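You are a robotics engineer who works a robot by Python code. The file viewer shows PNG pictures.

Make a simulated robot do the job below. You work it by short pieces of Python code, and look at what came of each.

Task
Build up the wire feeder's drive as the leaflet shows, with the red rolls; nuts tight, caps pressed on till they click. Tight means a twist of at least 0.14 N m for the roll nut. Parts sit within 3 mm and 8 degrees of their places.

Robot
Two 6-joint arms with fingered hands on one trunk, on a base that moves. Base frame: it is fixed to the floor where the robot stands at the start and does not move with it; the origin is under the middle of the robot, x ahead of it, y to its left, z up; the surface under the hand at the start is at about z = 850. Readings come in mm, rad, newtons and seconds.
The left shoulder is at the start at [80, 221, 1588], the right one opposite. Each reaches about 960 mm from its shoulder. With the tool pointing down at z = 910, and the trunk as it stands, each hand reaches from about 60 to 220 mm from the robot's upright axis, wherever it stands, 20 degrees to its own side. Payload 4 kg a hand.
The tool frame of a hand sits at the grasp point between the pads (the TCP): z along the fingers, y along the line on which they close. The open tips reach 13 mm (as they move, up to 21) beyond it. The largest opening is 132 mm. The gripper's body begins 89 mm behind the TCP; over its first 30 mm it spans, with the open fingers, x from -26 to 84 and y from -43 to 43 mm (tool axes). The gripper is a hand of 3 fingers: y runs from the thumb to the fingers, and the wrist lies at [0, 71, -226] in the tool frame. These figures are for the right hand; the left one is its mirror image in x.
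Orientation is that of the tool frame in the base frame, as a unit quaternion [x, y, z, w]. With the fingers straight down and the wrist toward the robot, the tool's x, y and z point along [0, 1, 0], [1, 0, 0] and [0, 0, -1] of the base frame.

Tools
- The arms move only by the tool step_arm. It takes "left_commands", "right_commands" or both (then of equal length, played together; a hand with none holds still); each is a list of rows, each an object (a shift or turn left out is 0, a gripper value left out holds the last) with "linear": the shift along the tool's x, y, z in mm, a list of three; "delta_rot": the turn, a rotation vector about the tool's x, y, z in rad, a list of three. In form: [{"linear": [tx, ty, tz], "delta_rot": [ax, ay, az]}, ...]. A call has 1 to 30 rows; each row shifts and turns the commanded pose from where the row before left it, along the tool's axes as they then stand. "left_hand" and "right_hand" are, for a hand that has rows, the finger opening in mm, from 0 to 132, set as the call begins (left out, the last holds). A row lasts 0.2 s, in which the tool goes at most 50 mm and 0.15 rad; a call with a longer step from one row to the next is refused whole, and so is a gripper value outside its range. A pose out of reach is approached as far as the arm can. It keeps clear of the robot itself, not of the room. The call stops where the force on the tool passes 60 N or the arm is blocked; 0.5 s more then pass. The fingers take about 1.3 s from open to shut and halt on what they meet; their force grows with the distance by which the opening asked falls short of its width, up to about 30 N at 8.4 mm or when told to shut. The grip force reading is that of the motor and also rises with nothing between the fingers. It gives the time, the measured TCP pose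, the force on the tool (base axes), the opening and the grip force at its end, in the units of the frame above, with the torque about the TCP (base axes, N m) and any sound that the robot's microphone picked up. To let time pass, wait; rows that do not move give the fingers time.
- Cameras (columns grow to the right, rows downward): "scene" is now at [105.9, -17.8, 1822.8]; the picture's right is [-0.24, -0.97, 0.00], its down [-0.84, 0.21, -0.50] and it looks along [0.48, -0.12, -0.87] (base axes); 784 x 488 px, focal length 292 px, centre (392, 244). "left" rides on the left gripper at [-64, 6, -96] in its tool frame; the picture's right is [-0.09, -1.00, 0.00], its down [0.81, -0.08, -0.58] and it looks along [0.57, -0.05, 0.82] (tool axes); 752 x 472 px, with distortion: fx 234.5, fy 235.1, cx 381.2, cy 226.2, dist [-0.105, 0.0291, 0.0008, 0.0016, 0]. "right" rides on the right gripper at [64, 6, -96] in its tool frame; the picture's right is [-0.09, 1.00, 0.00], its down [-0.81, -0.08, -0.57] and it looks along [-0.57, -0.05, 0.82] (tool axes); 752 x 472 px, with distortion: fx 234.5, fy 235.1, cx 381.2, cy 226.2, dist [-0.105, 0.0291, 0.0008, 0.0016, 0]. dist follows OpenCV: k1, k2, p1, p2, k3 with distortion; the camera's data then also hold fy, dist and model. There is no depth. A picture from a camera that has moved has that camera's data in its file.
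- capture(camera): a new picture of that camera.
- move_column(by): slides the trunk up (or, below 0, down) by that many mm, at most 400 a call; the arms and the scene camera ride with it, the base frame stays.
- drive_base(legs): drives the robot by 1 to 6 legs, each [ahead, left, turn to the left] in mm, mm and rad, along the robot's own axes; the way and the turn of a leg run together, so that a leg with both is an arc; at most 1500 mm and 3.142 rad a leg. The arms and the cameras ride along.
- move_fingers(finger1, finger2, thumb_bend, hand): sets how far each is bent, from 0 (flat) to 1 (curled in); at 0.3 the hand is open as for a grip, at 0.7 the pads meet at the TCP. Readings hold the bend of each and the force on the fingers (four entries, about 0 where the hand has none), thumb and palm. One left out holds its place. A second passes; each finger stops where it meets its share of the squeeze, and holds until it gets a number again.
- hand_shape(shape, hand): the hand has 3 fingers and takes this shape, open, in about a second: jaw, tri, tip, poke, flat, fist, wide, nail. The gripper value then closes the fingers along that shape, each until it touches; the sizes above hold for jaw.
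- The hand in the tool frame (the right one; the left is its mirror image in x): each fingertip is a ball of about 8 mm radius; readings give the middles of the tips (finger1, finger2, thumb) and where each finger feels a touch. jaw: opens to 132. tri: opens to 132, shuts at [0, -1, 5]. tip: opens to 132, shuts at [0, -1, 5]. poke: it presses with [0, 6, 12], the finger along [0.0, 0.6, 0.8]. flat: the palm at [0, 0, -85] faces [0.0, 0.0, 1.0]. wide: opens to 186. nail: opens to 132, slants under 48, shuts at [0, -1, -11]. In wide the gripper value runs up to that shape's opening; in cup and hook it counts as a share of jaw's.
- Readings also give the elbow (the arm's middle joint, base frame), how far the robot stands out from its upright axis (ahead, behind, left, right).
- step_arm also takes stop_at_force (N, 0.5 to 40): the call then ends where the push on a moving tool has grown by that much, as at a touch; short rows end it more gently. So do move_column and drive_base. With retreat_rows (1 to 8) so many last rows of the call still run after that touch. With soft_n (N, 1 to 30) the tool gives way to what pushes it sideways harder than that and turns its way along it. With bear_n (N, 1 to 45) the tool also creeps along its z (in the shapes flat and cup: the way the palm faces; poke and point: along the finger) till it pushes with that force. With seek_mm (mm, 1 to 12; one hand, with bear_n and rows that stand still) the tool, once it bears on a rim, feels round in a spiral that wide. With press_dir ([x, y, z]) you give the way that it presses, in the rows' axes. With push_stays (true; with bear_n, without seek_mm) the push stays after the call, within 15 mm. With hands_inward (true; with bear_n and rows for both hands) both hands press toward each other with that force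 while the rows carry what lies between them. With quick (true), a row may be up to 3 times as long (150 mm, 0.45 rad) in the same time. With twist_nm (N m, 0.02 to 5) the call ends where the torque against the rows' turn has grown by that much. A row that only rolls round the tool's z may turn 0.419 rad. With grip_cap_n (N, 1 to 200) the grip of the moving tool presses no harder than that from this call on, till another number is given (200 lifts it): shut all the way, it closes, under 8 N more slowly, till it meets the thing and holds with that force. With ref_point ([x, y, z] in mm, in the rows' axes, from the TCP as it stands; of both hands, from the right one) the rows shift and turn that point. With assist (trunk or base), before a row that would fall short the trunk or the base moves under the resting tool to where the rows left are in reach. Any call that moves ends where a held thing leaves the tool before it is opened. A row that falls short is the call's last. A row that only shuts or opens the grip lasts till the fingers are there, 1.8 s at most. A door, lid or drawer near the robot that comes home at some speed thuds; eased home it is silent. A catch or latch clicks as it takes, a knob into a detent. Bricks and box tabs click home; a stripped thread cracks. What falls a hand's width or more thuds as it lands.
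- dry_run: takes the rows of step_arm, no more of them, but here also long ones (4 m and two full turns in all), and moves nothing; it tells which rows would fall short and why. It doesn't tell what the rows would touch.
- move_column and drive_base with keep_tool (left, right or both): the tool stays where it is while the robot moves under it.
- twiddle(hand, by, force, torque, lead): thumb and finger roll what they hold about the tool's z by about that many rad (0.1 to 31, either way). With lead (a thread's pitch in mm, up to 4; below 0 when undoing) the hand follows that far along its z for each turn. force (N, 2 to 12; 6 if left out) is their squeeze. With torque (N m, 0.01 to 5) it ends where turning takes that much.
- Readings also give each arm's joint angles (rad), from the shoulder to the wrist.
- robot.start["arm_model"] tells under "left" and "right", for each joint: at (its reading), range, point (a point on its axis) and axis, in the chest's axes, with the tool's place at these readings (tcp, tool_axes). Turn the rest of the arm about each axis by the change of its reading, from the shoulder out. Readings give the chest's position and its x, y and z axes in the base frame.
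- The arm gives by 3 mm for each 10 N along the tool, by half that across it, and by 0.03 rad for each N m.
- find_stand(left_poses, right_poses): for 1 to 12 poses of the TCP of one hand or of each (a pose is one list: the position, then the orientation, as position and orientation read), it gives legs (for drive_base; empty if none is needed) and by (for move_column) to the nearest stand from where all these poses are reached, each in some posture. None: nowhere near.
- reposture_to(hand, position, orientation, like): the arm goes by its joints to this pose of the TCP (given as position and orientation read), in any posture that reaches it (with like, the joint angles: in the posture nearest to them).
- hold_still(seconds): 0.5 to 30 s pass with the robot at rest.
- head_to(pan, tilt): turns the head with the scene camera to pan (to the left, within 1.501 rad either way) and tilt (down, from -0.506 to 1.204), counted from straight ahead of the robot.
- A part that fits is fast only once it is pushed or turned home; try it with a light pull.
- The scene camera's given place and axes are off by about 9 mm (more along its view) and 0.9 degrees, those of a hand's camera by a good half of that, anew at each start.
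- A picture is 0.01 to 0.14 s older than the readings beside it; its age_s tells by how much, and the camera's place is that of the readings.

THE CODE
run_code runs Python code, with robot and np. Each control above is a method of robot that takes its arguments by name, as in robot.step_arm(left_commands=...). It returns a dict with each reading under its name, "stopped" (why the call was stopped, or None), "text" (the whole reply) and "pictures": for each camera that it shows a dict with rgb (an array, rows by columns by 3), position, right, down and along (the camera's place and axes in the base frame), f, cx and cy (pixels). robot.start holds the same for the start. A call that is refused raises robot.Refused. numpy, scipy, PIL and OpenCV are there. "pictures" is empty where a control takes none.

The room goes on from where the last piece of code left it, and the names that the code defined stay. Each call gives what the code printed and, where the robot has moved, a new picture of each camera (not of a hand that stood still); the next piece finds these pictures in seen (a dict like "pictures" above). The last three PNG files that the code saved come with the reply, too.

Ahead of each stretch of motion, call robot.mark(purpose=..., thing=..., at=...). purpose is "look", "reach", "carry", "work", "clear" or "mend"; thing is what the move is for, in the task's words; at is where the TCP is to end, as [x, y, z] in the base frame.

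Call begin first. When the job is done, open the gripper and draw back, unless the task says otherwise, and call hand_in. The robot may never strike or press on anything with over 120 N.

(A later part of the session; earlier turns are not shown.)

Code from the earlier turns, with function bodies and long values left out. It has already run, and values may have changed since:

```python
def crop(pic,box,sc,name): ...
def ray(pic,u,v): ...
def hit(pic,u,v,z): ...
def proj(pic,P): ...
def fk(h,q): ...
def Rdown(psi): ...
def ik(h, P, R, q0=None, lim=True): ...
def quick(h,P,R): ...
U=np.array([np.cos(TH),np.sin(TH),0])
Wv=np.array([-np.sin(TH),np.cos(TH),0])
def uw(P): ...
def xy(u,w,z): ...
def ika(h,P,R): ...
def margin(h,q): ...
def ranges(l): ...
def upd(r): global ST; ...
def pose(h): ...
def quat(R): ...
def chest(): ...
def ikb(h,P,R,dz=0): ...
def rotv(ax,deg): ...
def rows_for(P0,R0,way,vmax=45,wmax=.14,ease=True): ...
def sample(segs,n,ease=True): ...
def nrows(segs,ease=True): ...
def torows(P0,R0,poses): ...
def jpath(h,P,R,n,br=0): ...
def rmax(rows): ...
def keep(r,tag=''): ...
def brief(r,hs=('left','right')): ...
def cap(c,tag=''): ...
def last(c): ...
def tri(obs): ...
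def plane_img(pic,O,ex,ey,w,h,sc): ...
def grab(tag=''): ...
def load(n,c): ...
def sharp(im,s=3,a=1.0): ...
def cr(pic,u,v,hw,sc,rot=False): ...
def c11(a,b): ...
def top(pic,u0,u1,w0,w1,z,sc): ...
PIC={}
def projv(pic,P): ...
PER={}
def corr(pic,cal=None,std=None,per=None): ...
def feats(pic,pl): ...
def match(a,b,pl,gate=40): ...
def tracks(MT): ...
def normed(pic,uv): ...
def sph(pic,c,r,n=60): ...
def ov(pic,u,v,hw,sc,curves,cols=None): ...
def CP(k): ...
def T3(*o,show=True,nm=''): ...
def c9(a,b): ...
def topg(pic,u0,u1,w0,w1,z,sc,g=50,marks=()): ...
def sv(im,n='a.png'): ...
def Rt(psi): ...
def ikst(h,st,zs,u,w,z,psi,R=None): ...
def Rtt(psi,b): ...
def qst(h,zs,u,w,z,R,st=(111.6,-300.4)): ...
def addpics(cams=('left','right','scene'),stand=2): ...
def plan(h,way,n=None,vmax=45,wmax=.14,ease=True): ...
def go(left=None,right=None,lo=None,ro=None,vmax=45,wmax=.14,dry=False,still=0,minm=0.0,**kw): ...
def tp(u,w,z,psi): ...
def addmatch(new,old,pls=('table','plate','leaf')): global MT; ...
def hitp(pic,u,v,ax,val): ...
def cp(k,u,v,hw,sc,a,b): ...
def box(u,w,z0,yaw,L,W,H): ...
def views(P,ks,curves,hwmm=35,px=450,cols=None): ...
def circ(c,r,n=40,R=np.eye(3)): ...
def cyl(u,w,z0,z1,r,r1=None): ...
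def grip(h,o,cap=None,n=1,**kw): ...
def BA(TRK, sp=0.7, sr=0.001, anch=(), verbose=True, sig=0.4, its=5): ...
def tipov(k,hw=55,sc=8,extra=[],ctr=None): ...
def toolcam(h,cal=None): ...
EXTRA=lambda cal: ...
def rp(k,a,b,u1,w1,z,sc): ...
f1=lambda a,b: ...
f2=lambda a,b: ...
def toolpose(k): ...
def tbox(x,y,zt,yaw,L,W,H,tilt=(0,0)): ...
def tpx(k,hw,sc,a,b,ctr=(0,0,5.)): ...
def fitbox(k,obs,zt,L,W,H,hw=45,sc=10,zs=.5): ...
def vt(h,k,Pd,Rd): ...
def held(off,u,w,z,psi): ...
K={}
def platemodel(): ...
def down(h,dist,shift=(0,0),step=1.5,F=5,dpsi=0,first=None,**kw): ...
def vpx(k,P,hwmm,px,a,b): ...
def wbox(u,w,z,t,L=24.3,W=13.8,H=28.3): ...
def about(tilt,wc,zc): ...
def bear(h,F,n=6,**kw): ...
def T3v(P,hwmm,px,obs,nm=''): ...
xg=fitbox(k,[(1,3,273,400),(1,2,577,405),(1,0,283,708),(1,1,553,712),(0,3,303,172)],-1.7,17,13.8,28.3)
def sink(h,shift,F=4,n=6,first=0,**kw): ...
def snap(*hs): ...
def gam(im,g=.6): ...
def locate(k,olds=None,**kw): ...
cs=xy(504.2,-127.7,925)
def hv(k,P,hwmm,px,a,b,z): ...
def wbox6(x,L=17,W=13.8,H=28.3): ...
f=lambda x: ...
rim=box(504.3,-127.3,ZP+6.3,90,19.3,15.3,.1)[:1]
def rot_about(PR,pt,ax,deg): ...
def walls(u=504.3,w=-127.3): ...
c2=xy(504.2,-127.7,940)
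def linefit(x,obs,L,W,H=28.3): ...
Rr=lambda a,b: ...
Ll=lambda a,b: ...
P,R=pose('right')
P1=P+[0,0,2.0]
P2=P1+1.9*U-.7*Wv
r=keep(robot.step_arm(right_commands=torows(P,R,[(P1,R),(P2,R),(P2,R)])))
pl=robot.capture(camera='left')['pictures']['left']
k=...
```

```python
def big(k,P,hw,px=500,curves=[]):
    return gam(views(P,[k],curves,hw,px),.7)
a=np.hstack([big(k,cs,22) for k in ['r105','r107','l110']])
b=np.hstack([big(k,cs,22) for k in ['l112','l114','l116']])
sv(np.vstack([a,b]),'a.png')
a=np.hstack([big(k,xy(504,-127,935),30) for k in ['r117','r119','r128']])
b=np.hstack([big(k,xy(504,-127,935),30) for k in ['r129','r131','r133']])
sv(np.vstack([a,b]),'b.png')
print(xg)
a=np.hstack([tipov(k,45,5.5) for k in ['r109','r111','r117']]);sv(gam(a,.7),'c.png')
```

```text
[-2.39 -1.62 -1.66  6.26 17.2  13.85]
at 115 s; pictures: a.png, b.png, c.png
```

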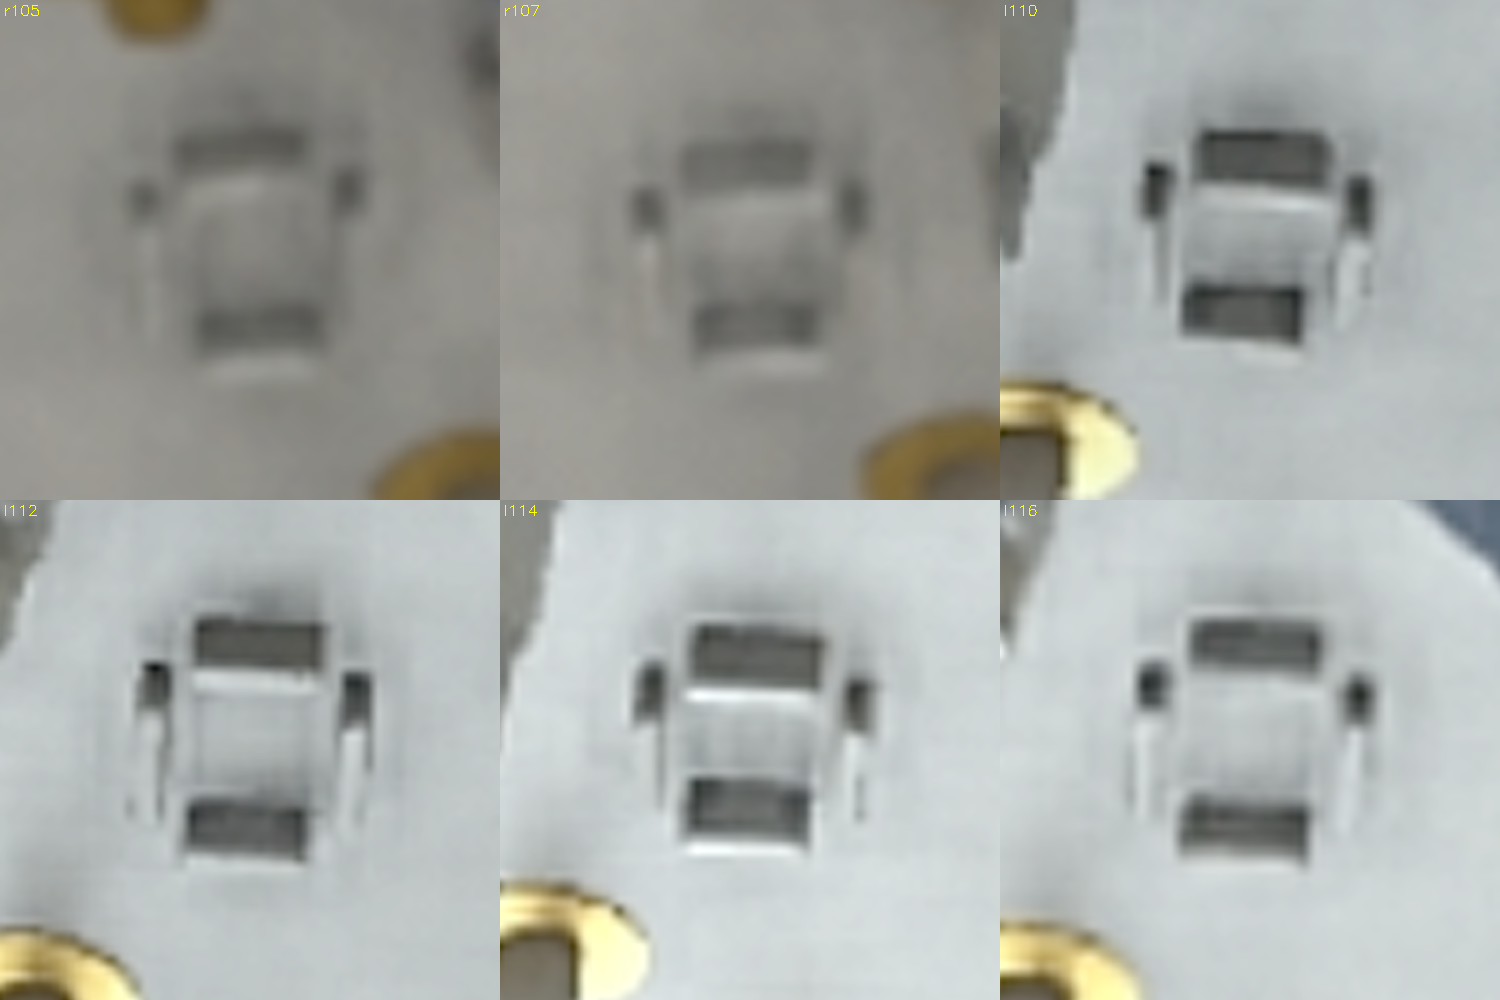

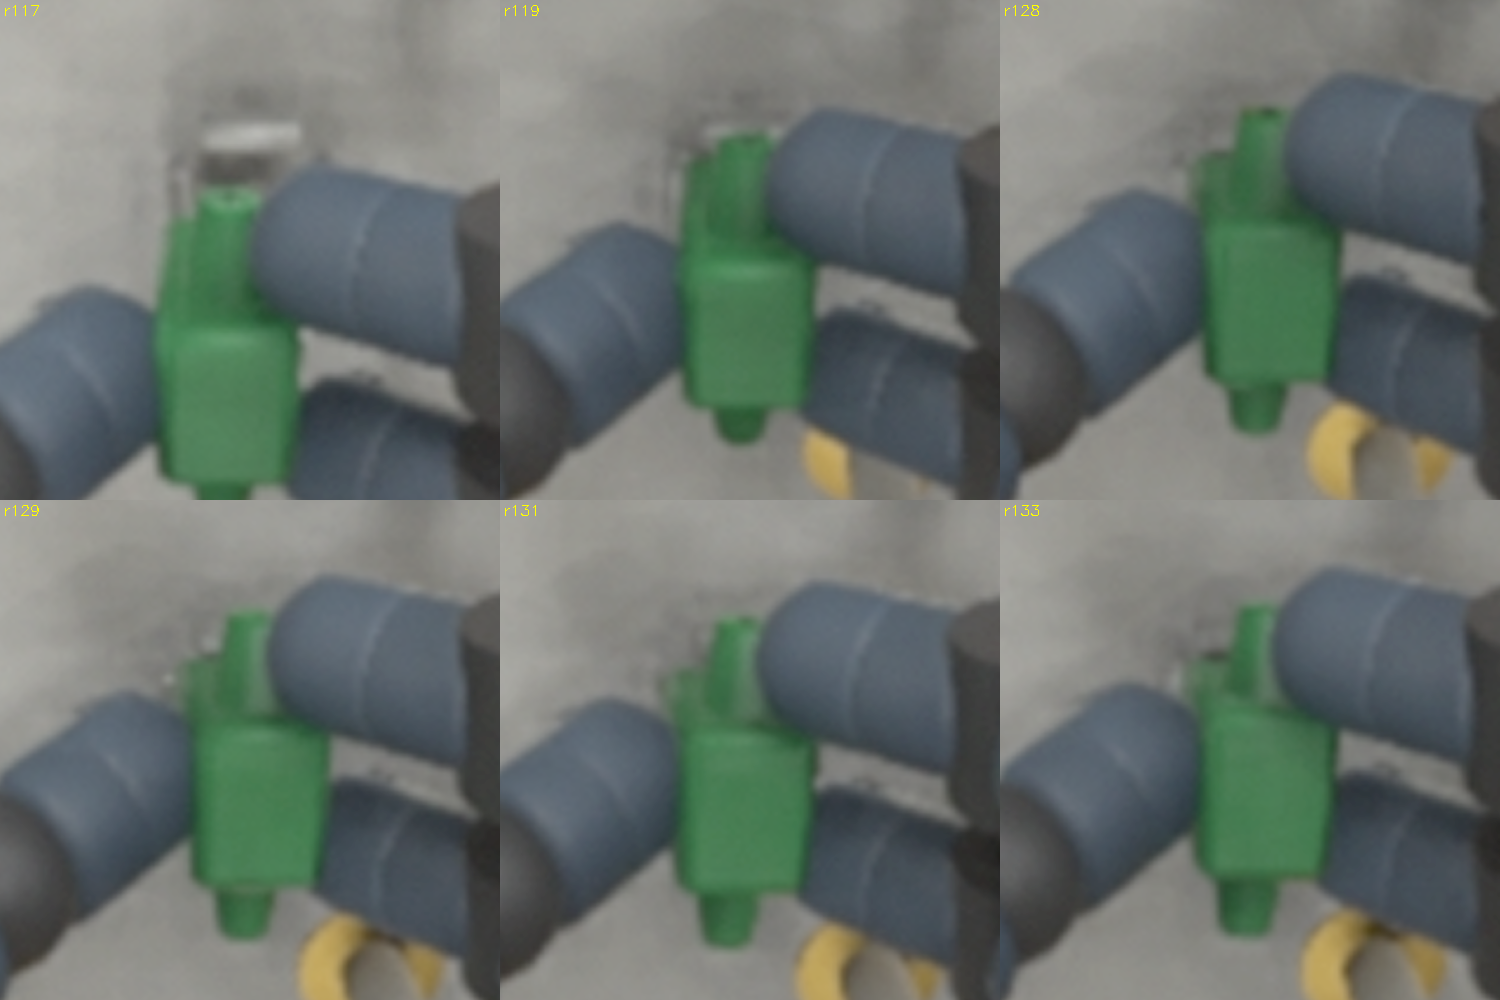

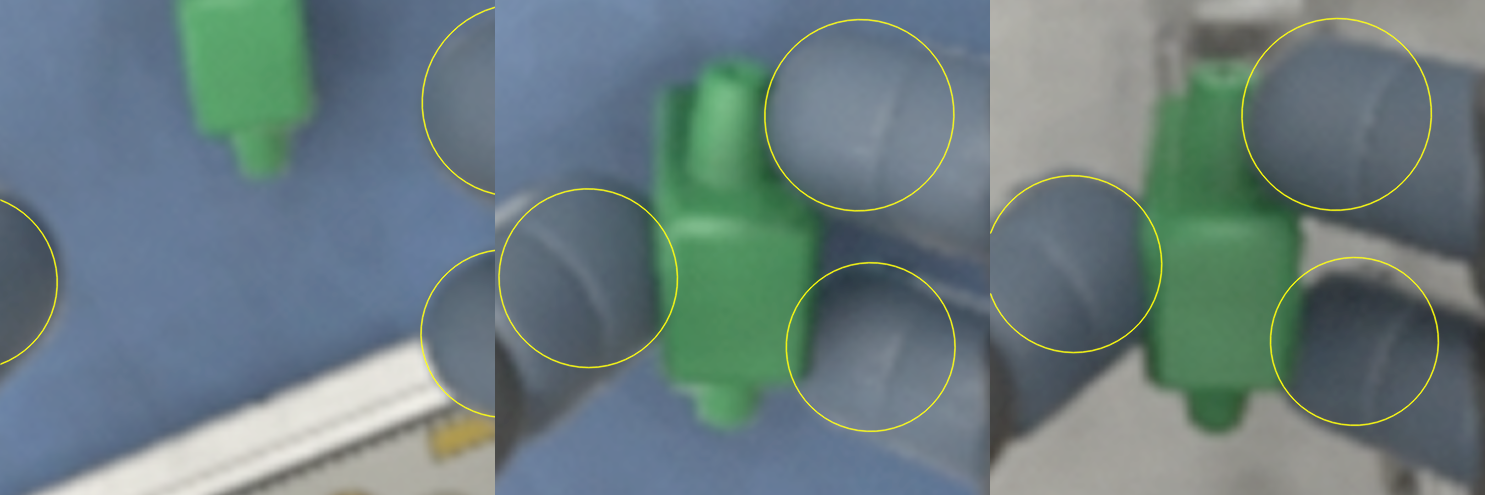

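```python
FT=[]
for i in range(3):
    r=keep(robot.hold_still(seconds=0.5));FT.append(np.r_[r['right_force'],r['right_ft_torque']])
print(np.array(FT));print(r['text'])
```

```text
[[ 0.1   0.3   0.   -0.01  0.    0.02]
 [-0.3   0.   -1.1   0.01  0.    0.  ]
 [ 0.2   0.5   0.2   0.    0.   -0.01]]
clock: 116.9
left_position: [817.1, 154.1, 1118.6]
left_orientation: [0.855, -0.519, 0.003, 0.002]
left_force: [0.6, 0.0, -0.1]
left_mean force: [-0.14, -0.01, 0.05]
left_ft_torque: [0.0, 0.0, -0.01]
left_opening: 68.3
left_grip_force: 0.1
left_shape: jaw
left_bend: [0.5, 0.5, 0.5]
left_finger forces: [0.0, 0.1, 0.1, 0.0, 0.0, 0.1]
left_fingertips: [[-12.5, 40.8, 4.4], [12.0, 41.6, 5.2], [-0.1, -42.3, 5.0]]
left_joint angles: [-0.155, 0.874, 0.0, 0.984, -0.272, -1.211, -2.719]
left_elbow: [411.3, 94.4, 1288.5]
right_position: [521.6, -16.9, 955.4]
right_orientation: [0.812, -0.576, 0.025, 0.091]
right_force: [0.2, 0.5, 0.2]
right_mean force: [0.0, 0.06, -0.01]
right_ft_torque: [0.0, 0.0, -0.01]
right_opening: 9.3
right_grip_force: 10.7
right_shape: jaw
right_bend: [0.7, 0.69, 0.67]
right_finger forces: [3.2, 6.1, 0.0, 0.0, 8.5, 0.1]
right_fingertips: [[12.1, 8.9, 4.7], [-12.1, 9.9, 4.8], [0.5, -14.0, 4.1]]
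right_touch: [[9.3, 5.8, 6.2], [-9.2, 4.7, 4.5], [-1.0, -7.9, 5.1]]
right_joint angles: [-0.7, 0.173, 0.0, 1.658, -0.421, -1.403, -2.625]
right_elbow: [260.9, -272.6, 1130.9]
trunk travel left (down, up): [-750.0, 90.0]
robot x, y, heading: [72.2, -155.6, 0.231]
stands out: [870.0, 290.0, 303.0, 321.0]
chest position: [77.0, -157.5, 1498.8]
chest axes: [[0.9743, 0.2252, -0.0031], [-0.2252, 0.9743, -0.0003], [0.0029, 0.001, 1.0]]
head pan, tilt: [-0.243, 1.047]
at 117 s; pictures: scene
```

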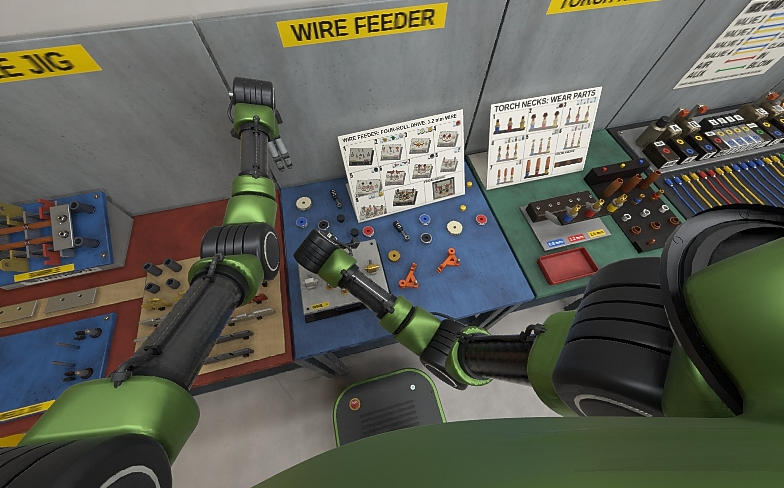

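```python
def ftm(h,n=30):
    A=[]
    for i in range(n):
        r=robot.capture(camera='scene');A.append(np.r_[r[h+'_force'],r[h+'_ft_torque']])
    A=np.array(A);return A.mean(0),A.std(0)
try:
    F0,S0=ftm('right',20);print(np.round(F0,4).tolist(),np.round(S0,4).tolist())
except Exception as e: print('ERR',e, robot.capture(camera='scene').keys())
```

```text
ERR 'right_force' dict_keys(['stopped', 'text', 'taken', 'pictures'])
at 117 s; pictures: none, as the robot has not moved
```

```python
def ftm(h,n=5,s=.5):
    A=[];Tc=[]
    for i in range(n):
        r=keep(robot.hold_still(seconds=s));A.append(np.r_[r[h+'_mean force'],r[h+'_ft_torque']]);Tc.append(r.get(h+'_touch'))
    A=np.array(A);F=A[:,:3].mean(0);T=A[:,3:].mean(0);print(A);print(Tc);return F,T
def contact(h,F,T,zc):
    P,R=pose(h);rz=zc-P[2];T=T*1000
    ry=(T[0]+rz*F[1])/F[2];rx=(rz*F[0]-T[1])/F[2]
    return uw(np.array([rx,ry,0]))[:2],uw(np.r_[F[:2],0])[:2]
P,R=pose('right')
robot.mark(purpose='work',thing='green wire guide',at=xy(504.1,-132,949).tolist())
r=bear('right',5,n=5,press_dir=(R.T@[0,0,-1]).tolist(),push_stays=True)
F,T=ftm('right',4);print(F,T,contact('right',F,T,928.6))
snap('right');Pv,Rv=toolpose(K['right']);print(uw(Pv),uw(pose('right')[0]))
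sv(np.hstack([big(k,xy(504,-127,935),30,600) for k in ['r133',K['right']]]))
```

```text
stopped: None | t 118.1 | chest [76.3, -157.9, 1498.9]
right [520.3 -17.9 953.4] uw [ 503.4  -132.73  953.4 ] psi -161.2 tilt 10.8 F [-0.8, -1.2, 4.3] T [-0.06, 0.0, 0.01] open 10.5 grip 15.4
  > right joints allow a turn about the tool's z of: [1.222, -0.349]
  sank 2.0 ff [6.7, 9.6, 0.1, 0.0, 13.6, 0.0]
[[-0.88 -0.93  4.47  0.01 -0.02  0.01]
 [-0.94 -1.17  4.47 -0.07 -0.02 -0.03]
 [-0.97 -0.86  4.26 -0.03 -0.01  0.  ]
 [-1.14 -1.05  4.22 -0.02 -0.02 -0.01]]
[[[9.6, 6.5, 7.3], [-10.0, 5.8, 3.7], [-0.4, -6.6, 3.8]], [[10.9, 6.7, 6.9], [-10.1, 5.7, 4.1], [-1.7, -7.3, 3.9]], [[9.4, 5.9, 6.8], [-9.7, 6.9, 4.0], [-1.1, -6.6, 3.7]], [[10.7, 5.9, 6.2], [-10.5, 6.1, 3.9], [-0.8, -7.1, 3.9]]]
[-0.98 -1.    4.35] [-0.03 -0.02 -0.01] (array([ 9.24, -2.72]), array([-1.18, -0.76]))
r134 n 118 med 0.1 corr [ 0.06 -0.52  0.02] sd [0.2  0.23 0.2 ] | tool [ 503.83 -131.46  953.93] psi 186.0 z-axis [-5.77 -9.  ]
[ 503.83 -131.46  953.93] [ 503.4  -132.73  953.4 ]
at 120 s; pictures: scene, a.png
```

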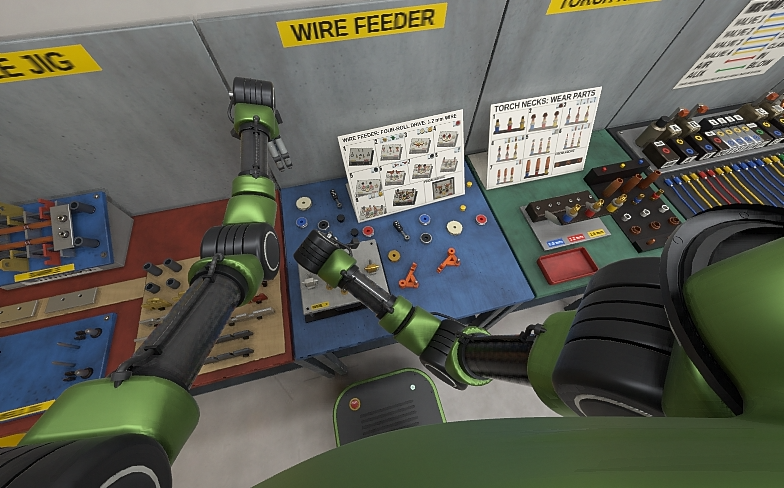

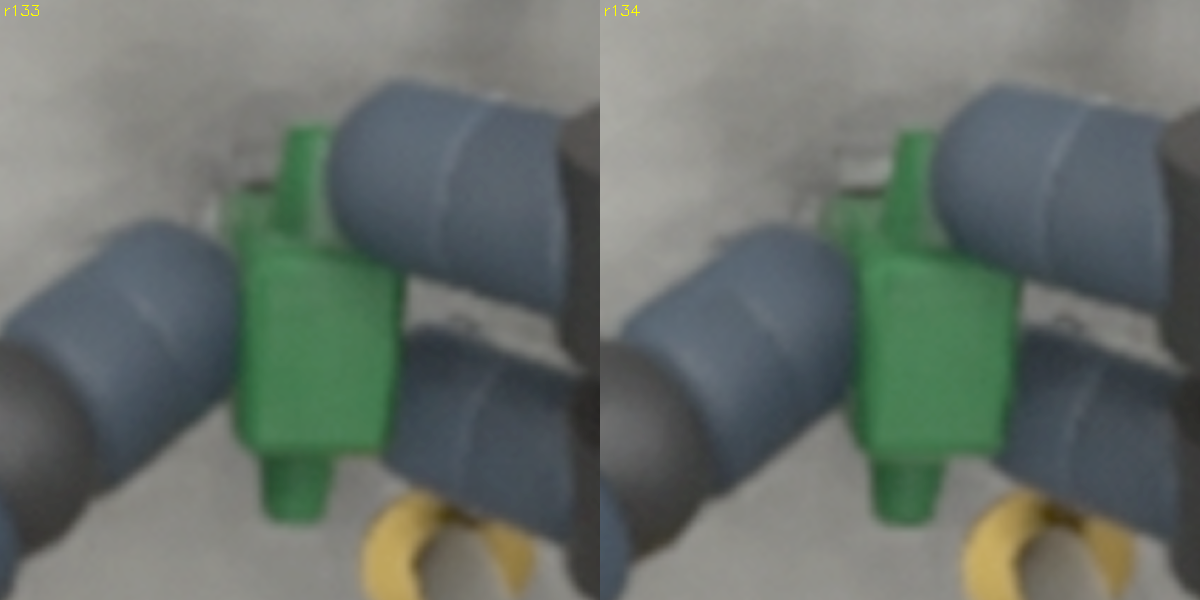

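```python
F2,T2=ftm('right',10);Fm=(F*4+F2*10)/14;Tm=(T*4+T2*10)/14;print(Fm,(Tm*1000),contact('right',Fm,Tm,928.6))
snap('right')
```

```text
[[-1.08 -1.2   4.32 -0.03 -0.02 -0.03]
 [-1.   -1.    4.12 -0.04 -0.03 -0.01]
 [-0.94 -0.89  4.04 -0.01  0.06 -0.01]
 [-0.75 -1.29  4.34 -0.04  0.   -0.04]
 [-1.02 -1.05  4.05 -0.02  0.04 -0.06]
 [-1.17 -0.91  4.45 -0.04 -0.04 -0.05]
 [-1.41 -0.91  4.58 -0.03 -0.01  0.  ]
 [-1.26 -1.15  4.84 -0.01  0.03 -0.01]
 [-1.11 -0.68  4.89 -0.01 -0.01 -0.02]
 [-1.42 -0.87  4.79 -0.01 -0.03  0.03]]
[[[9.7, 5.7, 6.5], [-10.3, 6.3, 4.3], [-0.2, -7.4, 3.7]], [[9.6, 5.6, 7.3], [-10.0, 6.0, 4.0], [-0.8, -7.0, 4.5]], [[10.6, 5.5, 7.2], [-9.3, 6.1, 3.4], [-0.6, -6.5, 4.0]], [[10.2, 5.7, 6.7], [-9.8, 5.8, 4.4], [-0.3, -6.8, 4.0]], [[10.1, 6.4, 6.6], [-9.2, 6.4, 4.6], [-1.4, -6.9, 4.1]], [[10.4, 5.6, 7.0], [-10.5, 5.8, 4.2], [-1.1, -7.1, 4.4]], [[9.2, 5.3, 7.3], [-9.8, 6.3, 3.8], [-1.6, -6.5, 3.6]], [[9.7, 6.0, 7.0], [-10.3, 5.7, 3.1], [0.1, -6.6, 4.2]], [[10.7, 5.7, 6.2], [-9.9, 6.5, 4.1], [-0.8, -6.9, 4.4]], [[9.1, 6.1, 7.0], [-10.3, 6.3, 4.7], [-1.1, -6.7, 4.3]]]
[-1.08 -1.    4.42] [-25.    -5.71 -16.43] (array([ 7.21, -1.65]), array([-1.27, -0.73]))
r135 n 141 med 0.11 corr [ 0.1  -0.4   0.09] sd [0.19 0.22 0.18] | tool [ 503.98 -131.26  954.2 ] psi 186.0 z-axis [-5.73 -9.  ]
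at 125 s; pictures: scene
```

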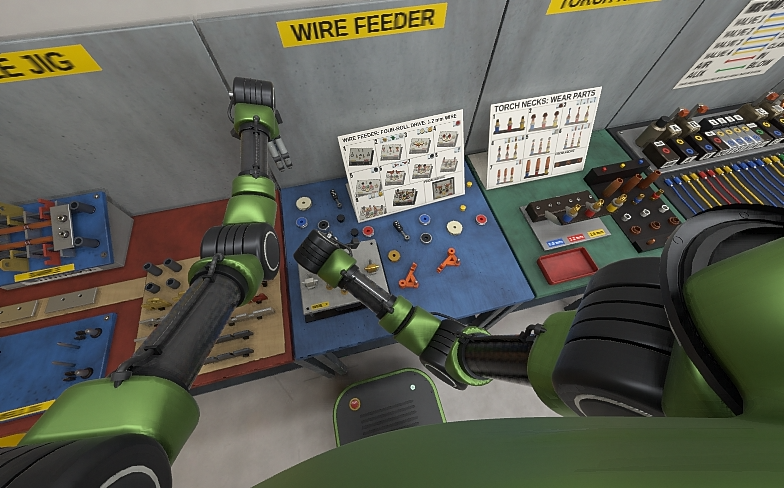

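```python
Pc=xy(504,-127,935)
im=big('r135',Pc,25,1000);im2=big('r135',Pc,25,1000,walls())
sv(np.hstack([im,im2]))
```

```text
at 125 s; pictures: a.png
```

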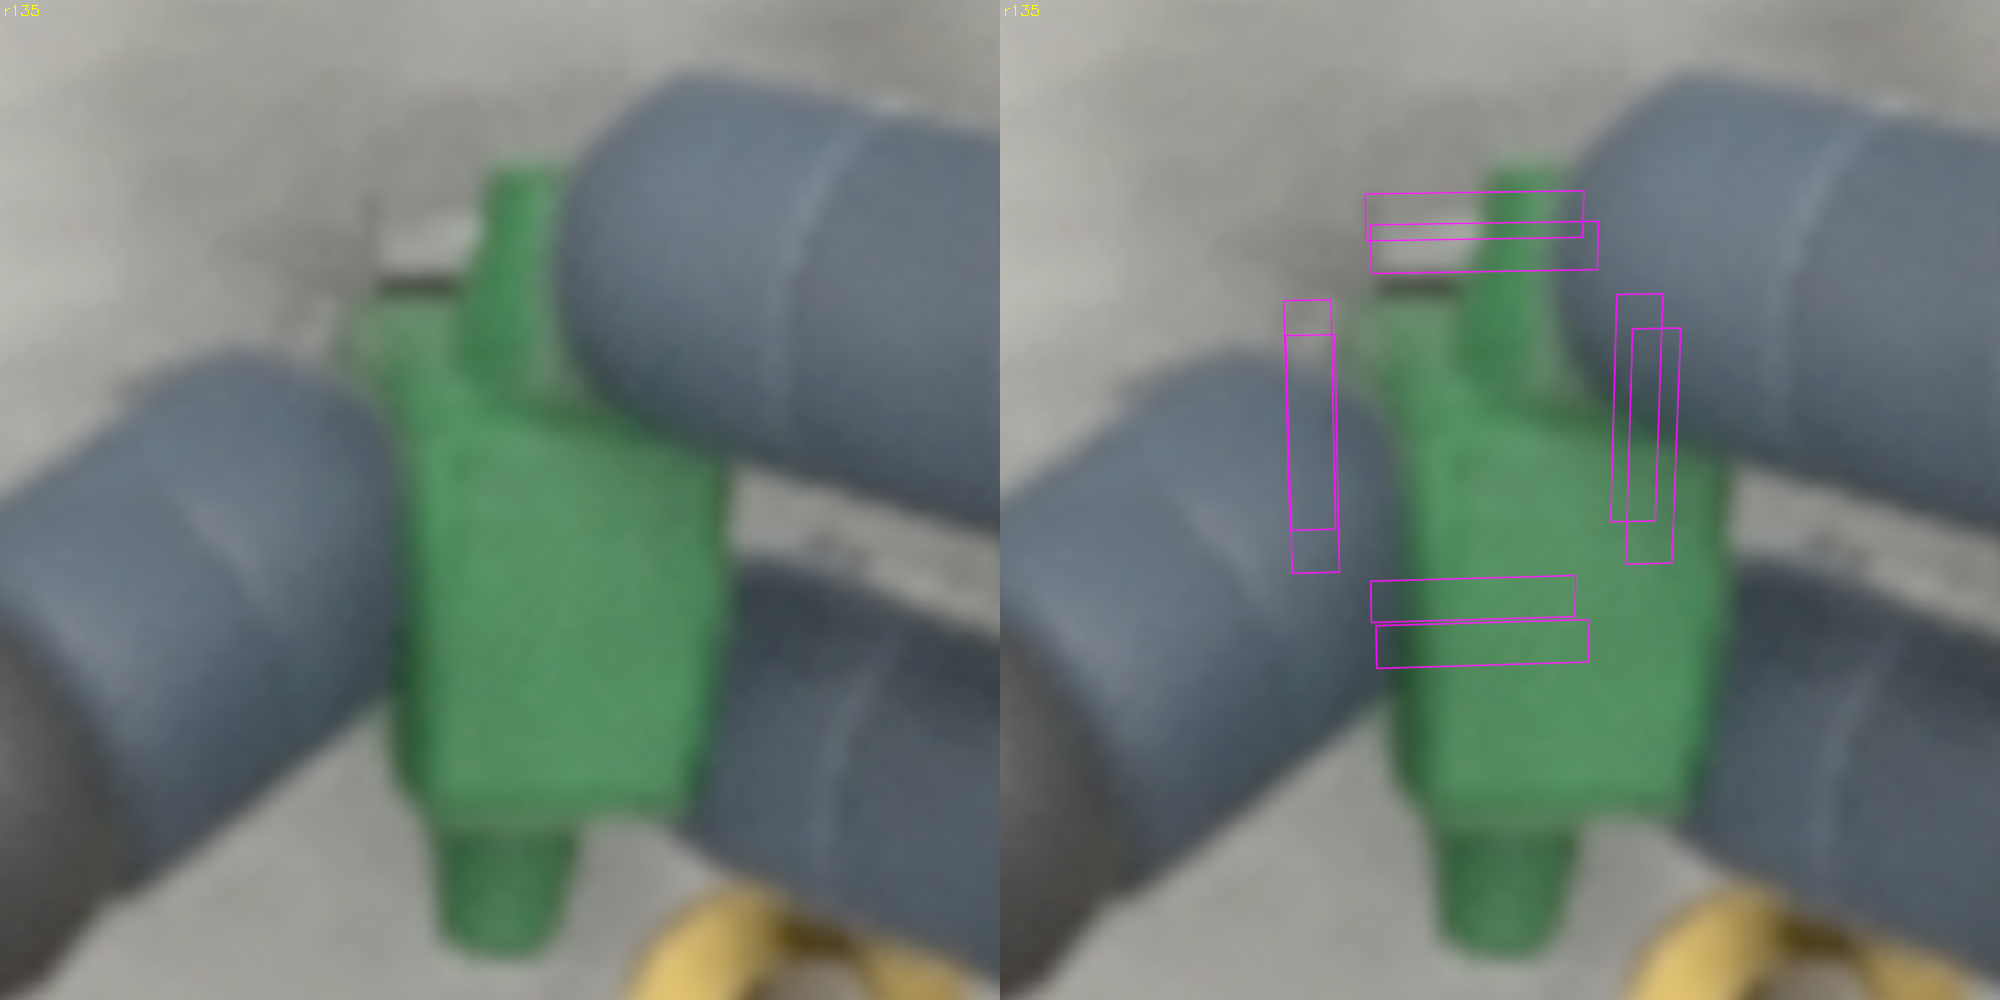

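```python
P,R=pose('right')
robot.mark(purpose='mend',thing='green wire guide',at=xy(503.1,-131.8,956).tolist())
r=go(right=[(P+xy(-0.9,-0.5,2.0),R)])
snap('right')
im=big(K['right'],Pc,25,1000);im2=big(K['right'],Pc,25,1000,walls())
sv(np.hstack([im,im2]))
```

```text
stopped: None | t 126.7 | chest [76.4, -156.2, 1498.1]
right [519.2 -18.6 952.7] uw [ 502.18 -133.17  952.7 ] psi -161.2 tilt 10.8 F [0.4, -0.2, 3.4] T [0.0, -0.07, -0.02] open 10.3 grip 14.7
  > right joints allow a turn about the tool's z of: [1.222, -0.349]
r136 n 124 med 0.12 corr [-0.34 -0.07 -0.16] sd [0.2  0.23 0.19] | tool [ 503.12 -131.09  954.61] psi 186.1 z-axis [-5.69 -9.04]
at 127 s; pictures: scene, a.png
```

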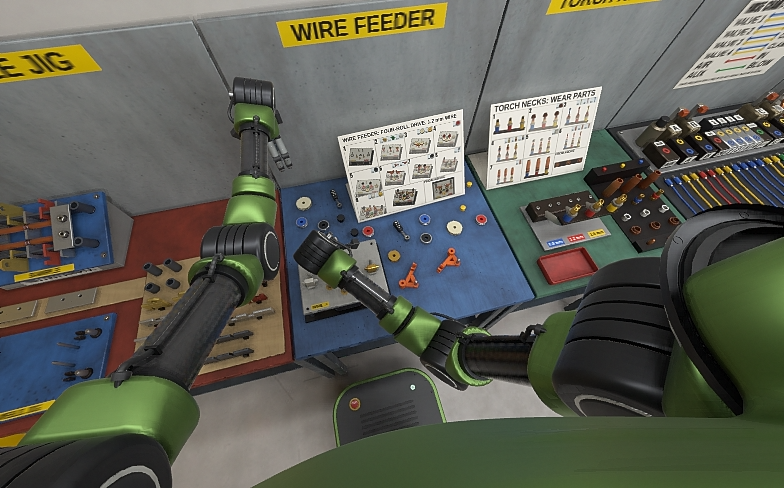

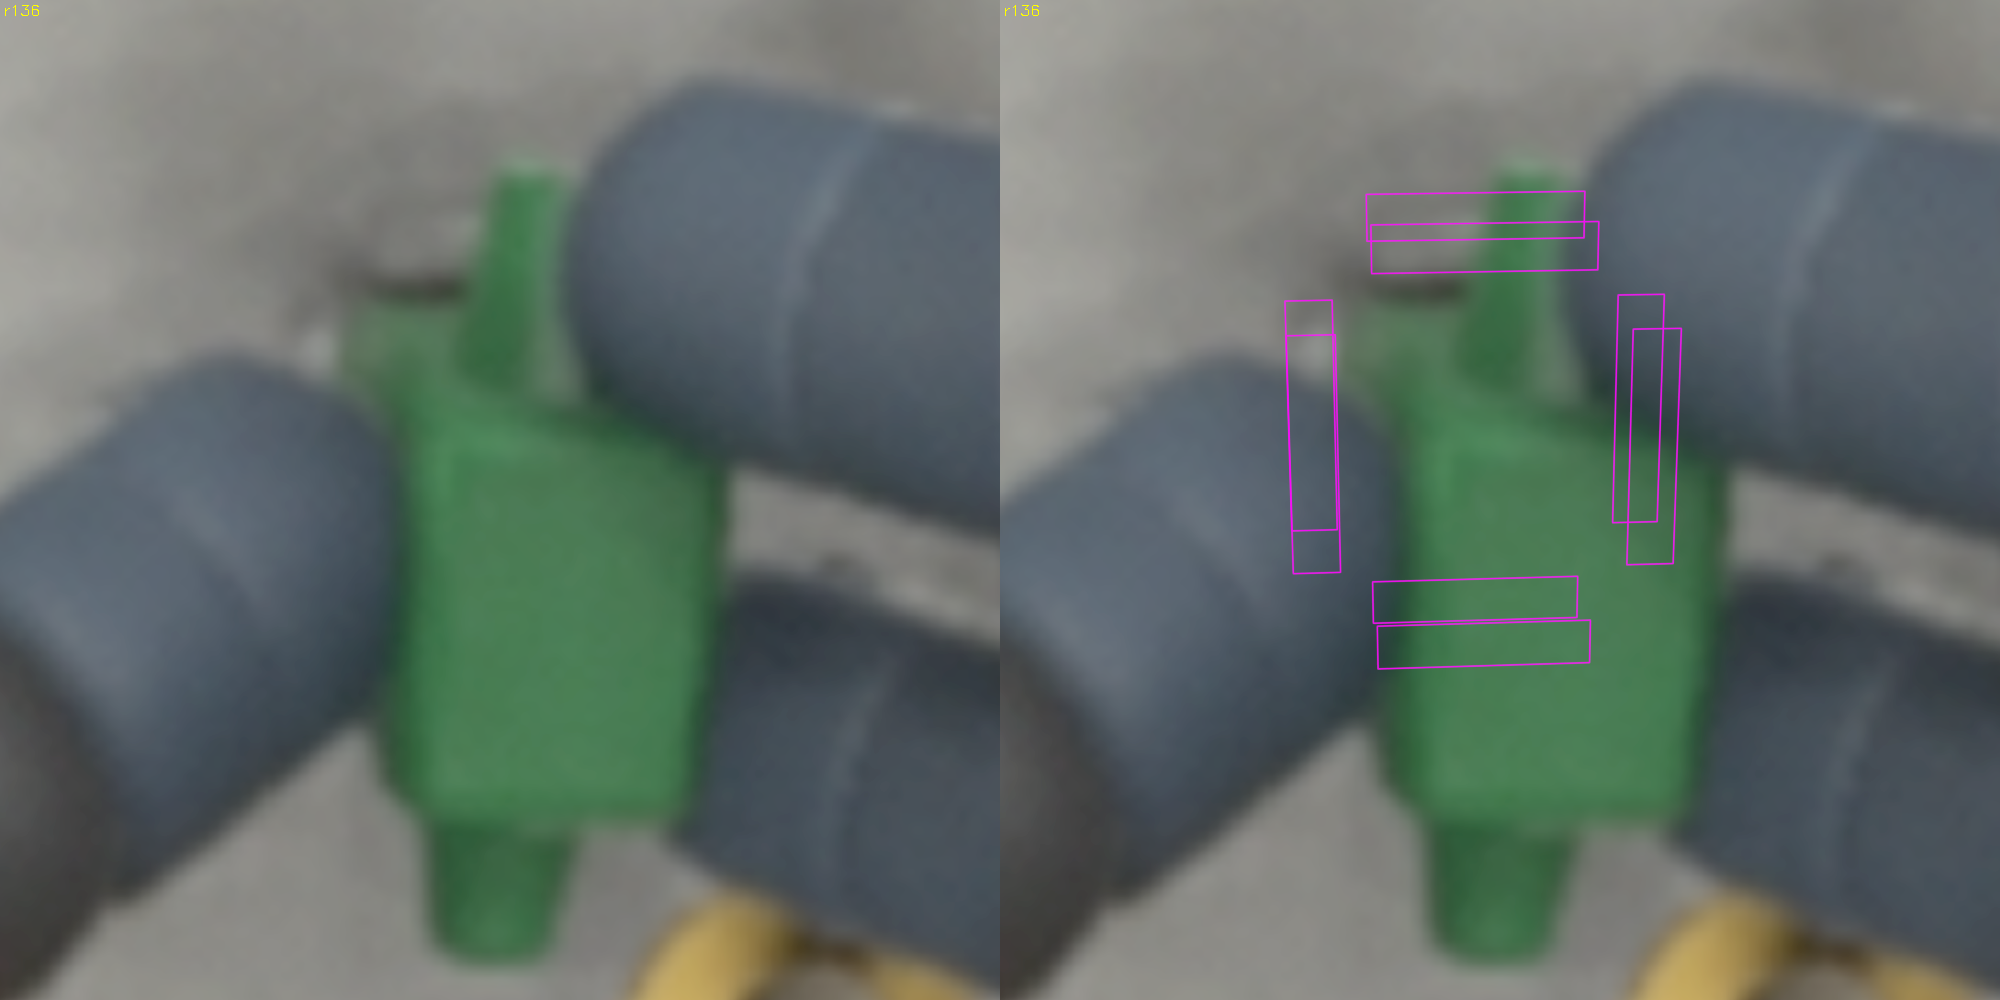

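```python
P,R=pose('right')
r=go(right=[(P+xy(0,-0.5,2.7),R)])
snap('right')
im=big(K['right'],Pc,25,1000);im2=big(K['right'],Pc,25,1000,walls())
sv(np.hstack([im,im2]))
```

```text
stopped: None | t 127.4 | chest [76.6, -155.8, 1498.0]
right [519.7 -19.3 955.4] uw [ 502.51 -133.96  955.4 ] psi -161.2 tilt 10.8 F [0.8, 0.2, 0.6] T [0.0, -0.02, 0.02] open 10.8 grip 10.5
  > right joints allow a turn about the tool's z of: [1.222, -0.349]
r137 n 140 med 0.11 corr [-0.57  0.67 -1.09] sd [0.18 0.2  0.16] | tool [ 502.64 -131.8   955.66] psi 186.0 z-axis [-5.85 -8.97]
at 127 s; pictures: scene, a.png
```

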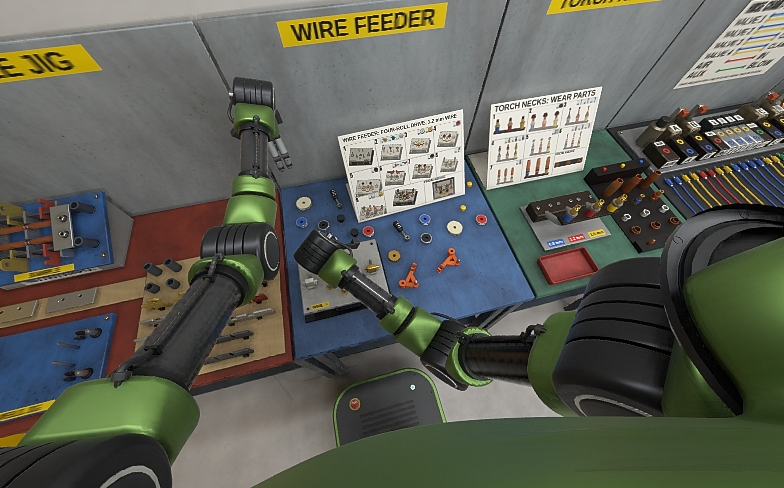

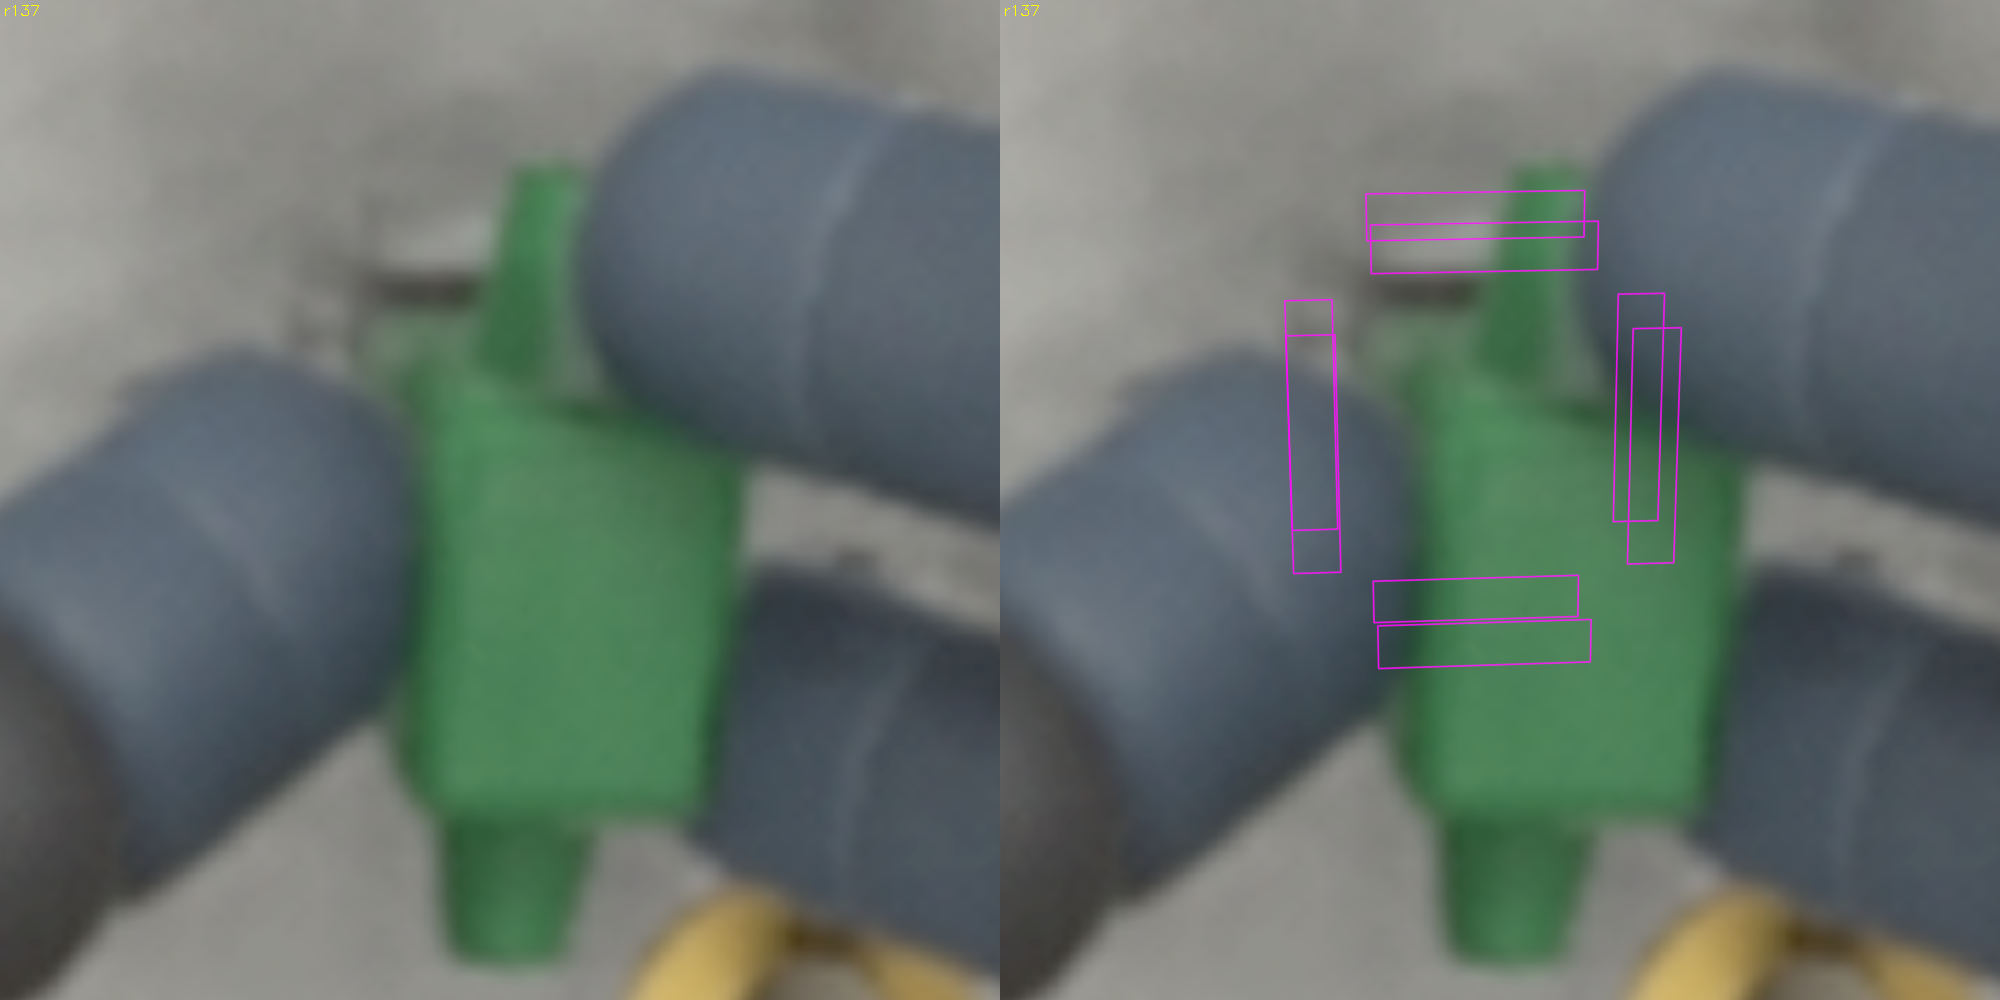

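```python
P,R=pose('right')
r=go(right=[(P+xy(0.2,-0.9,0.3),R)])
snap('right');ka=K['right']
im=big(K['right'],Pc,25,1000);im2=big(K['right'],Pc,25,1000,walls())
sv(np.hstack([im,im2]))
```

```text
stopped: None | t 128.5 | chest [76.6, -155.9, 1498.0]
right [520.4 -19.9 956.8] uw [ 503.06 -134.7   956.8 ] psi -161.2 tilt 10.8 F [0.0, 0.3, 0.1] T [-0.01, -0.02, 0.0] open 10.7 grip 10.6
  > right joints allow a turn about the tool's z of: [1.222, -0.349]
r138 n 135 med 0.14 corr [-0.43 -0.77  0.78] sd [0.18 0.22 0.18] | tool [ 502.26 -132.76  957.78] psi 186.0 z-axis [-5.8  -9.03]
at 128 s; pictures: scene, a.png
```

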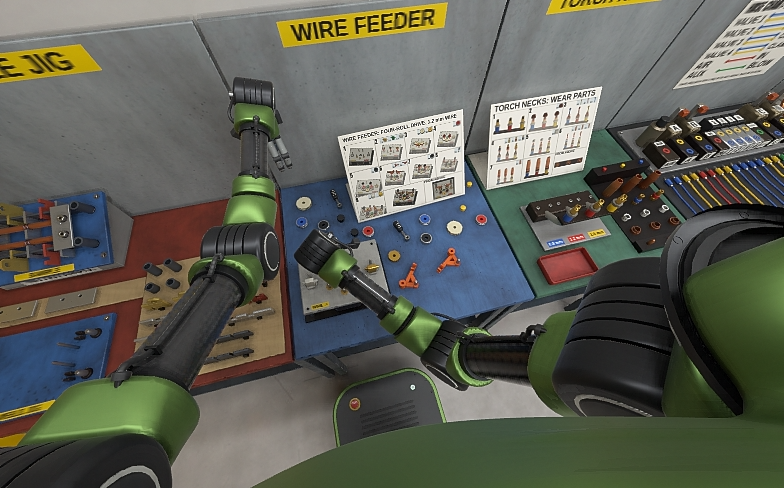

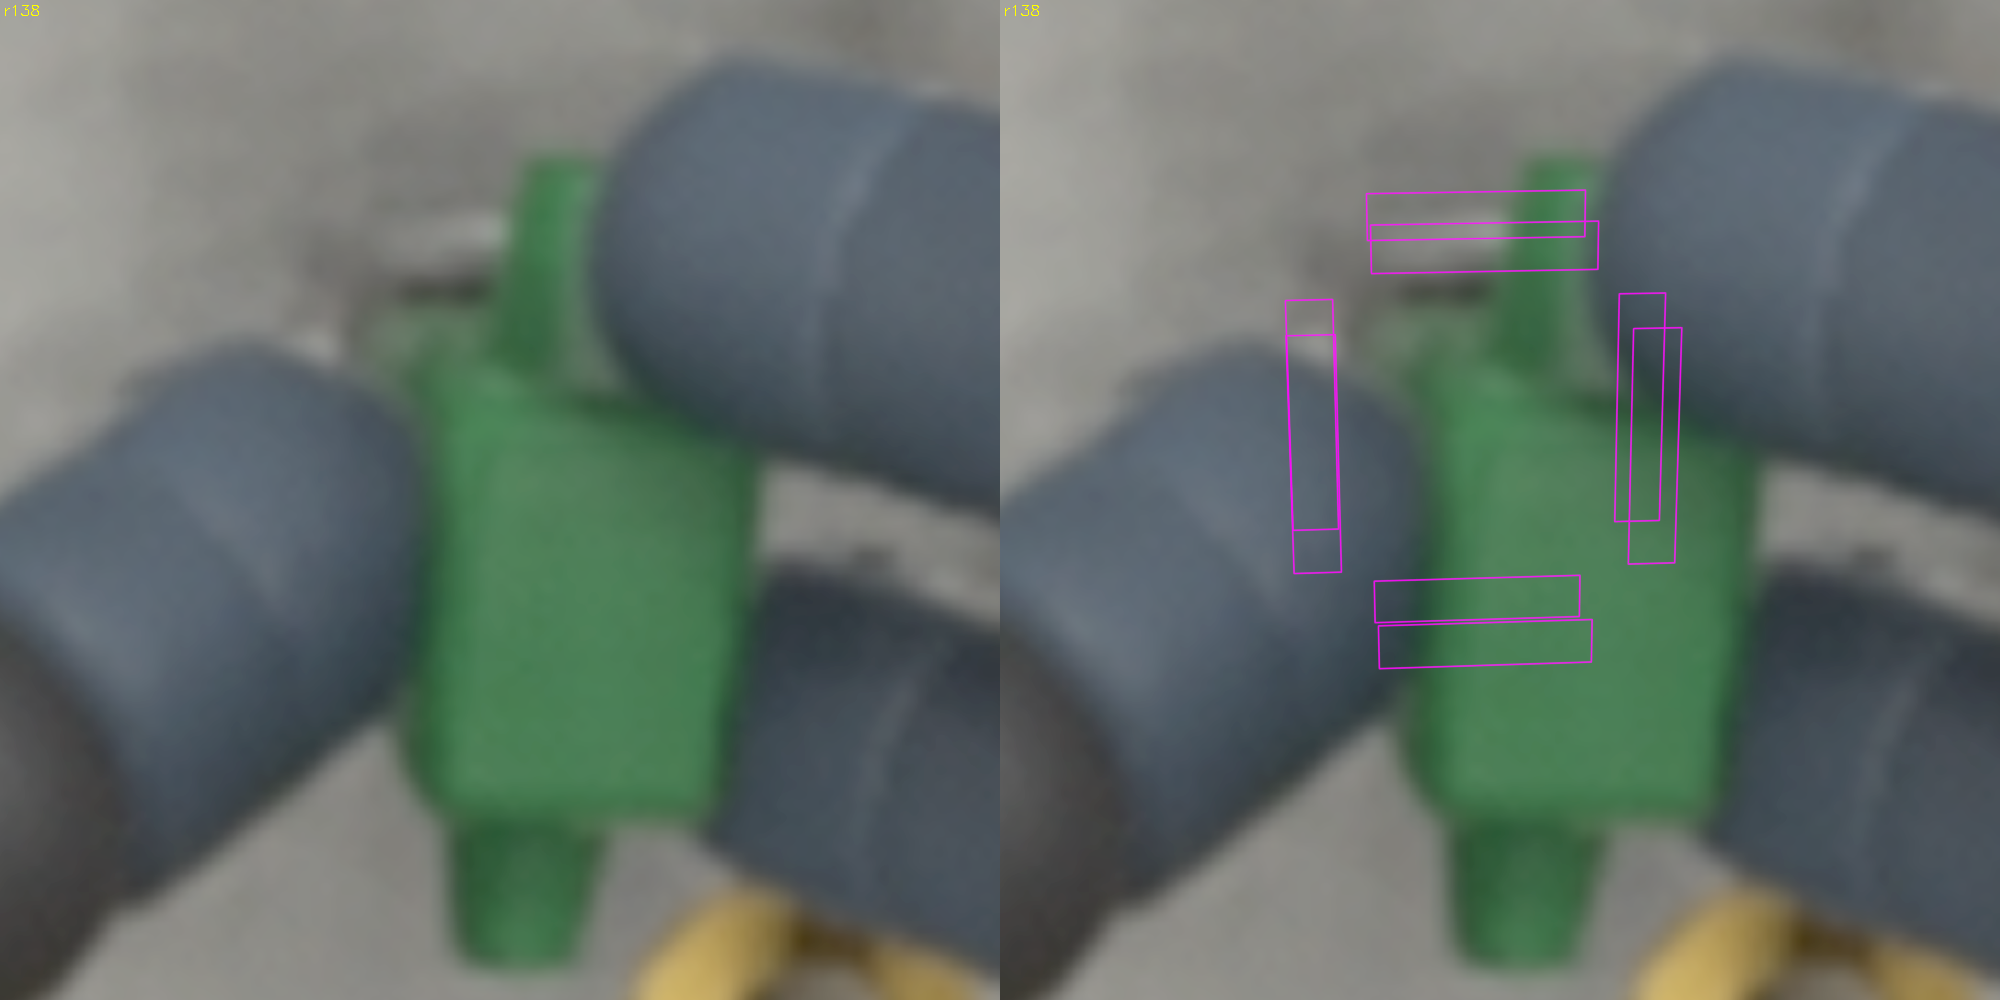

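```python
P,R=pose('right')
robot.mark(purpose='carry',thing='green wire guide',at=xy(503,-132.3,949).tolist())
r=sink('right',(0.5,0),F=4,n=7,first=1.5,press_dir=(R.T@[0,0,-1]).tolist(),push_stays=True)
snap('right')
im=big(K['right'],Pc,25,1000);im2=big(K['right'],Pc,25,1000,walls())
sv(np.hstack([im,im2]))
```

```text
stopped: None | t 130.2 | chest [76.1, -156.1, 1498.1]
right [520.7 -19.3 955.1] uw [ 503.48 -134.18  955.1 ] psi -161.2 tilt 10.8 F [-0.7, -0.4, 4.0] T [-0.01, 0.01, -0.02] open 10.6 grip 15.3
  > right joints allow a turn about the tool's z of: [1.222, -0.349]
  sank 1.6999999999999318 ff [6.0, 8.9, 0.0, 0.0, 12.7, 0.0]
r139 n 116 med 0.09 corr [ 0.53 -0.61  1.2 ] sd [0.22 0.21 0.21] | tool [ 502.9  -133.02  955.08] psi 186.0 z-axis [-5.74 -8.93]
at 130 s; pictures: scene, a.png
```

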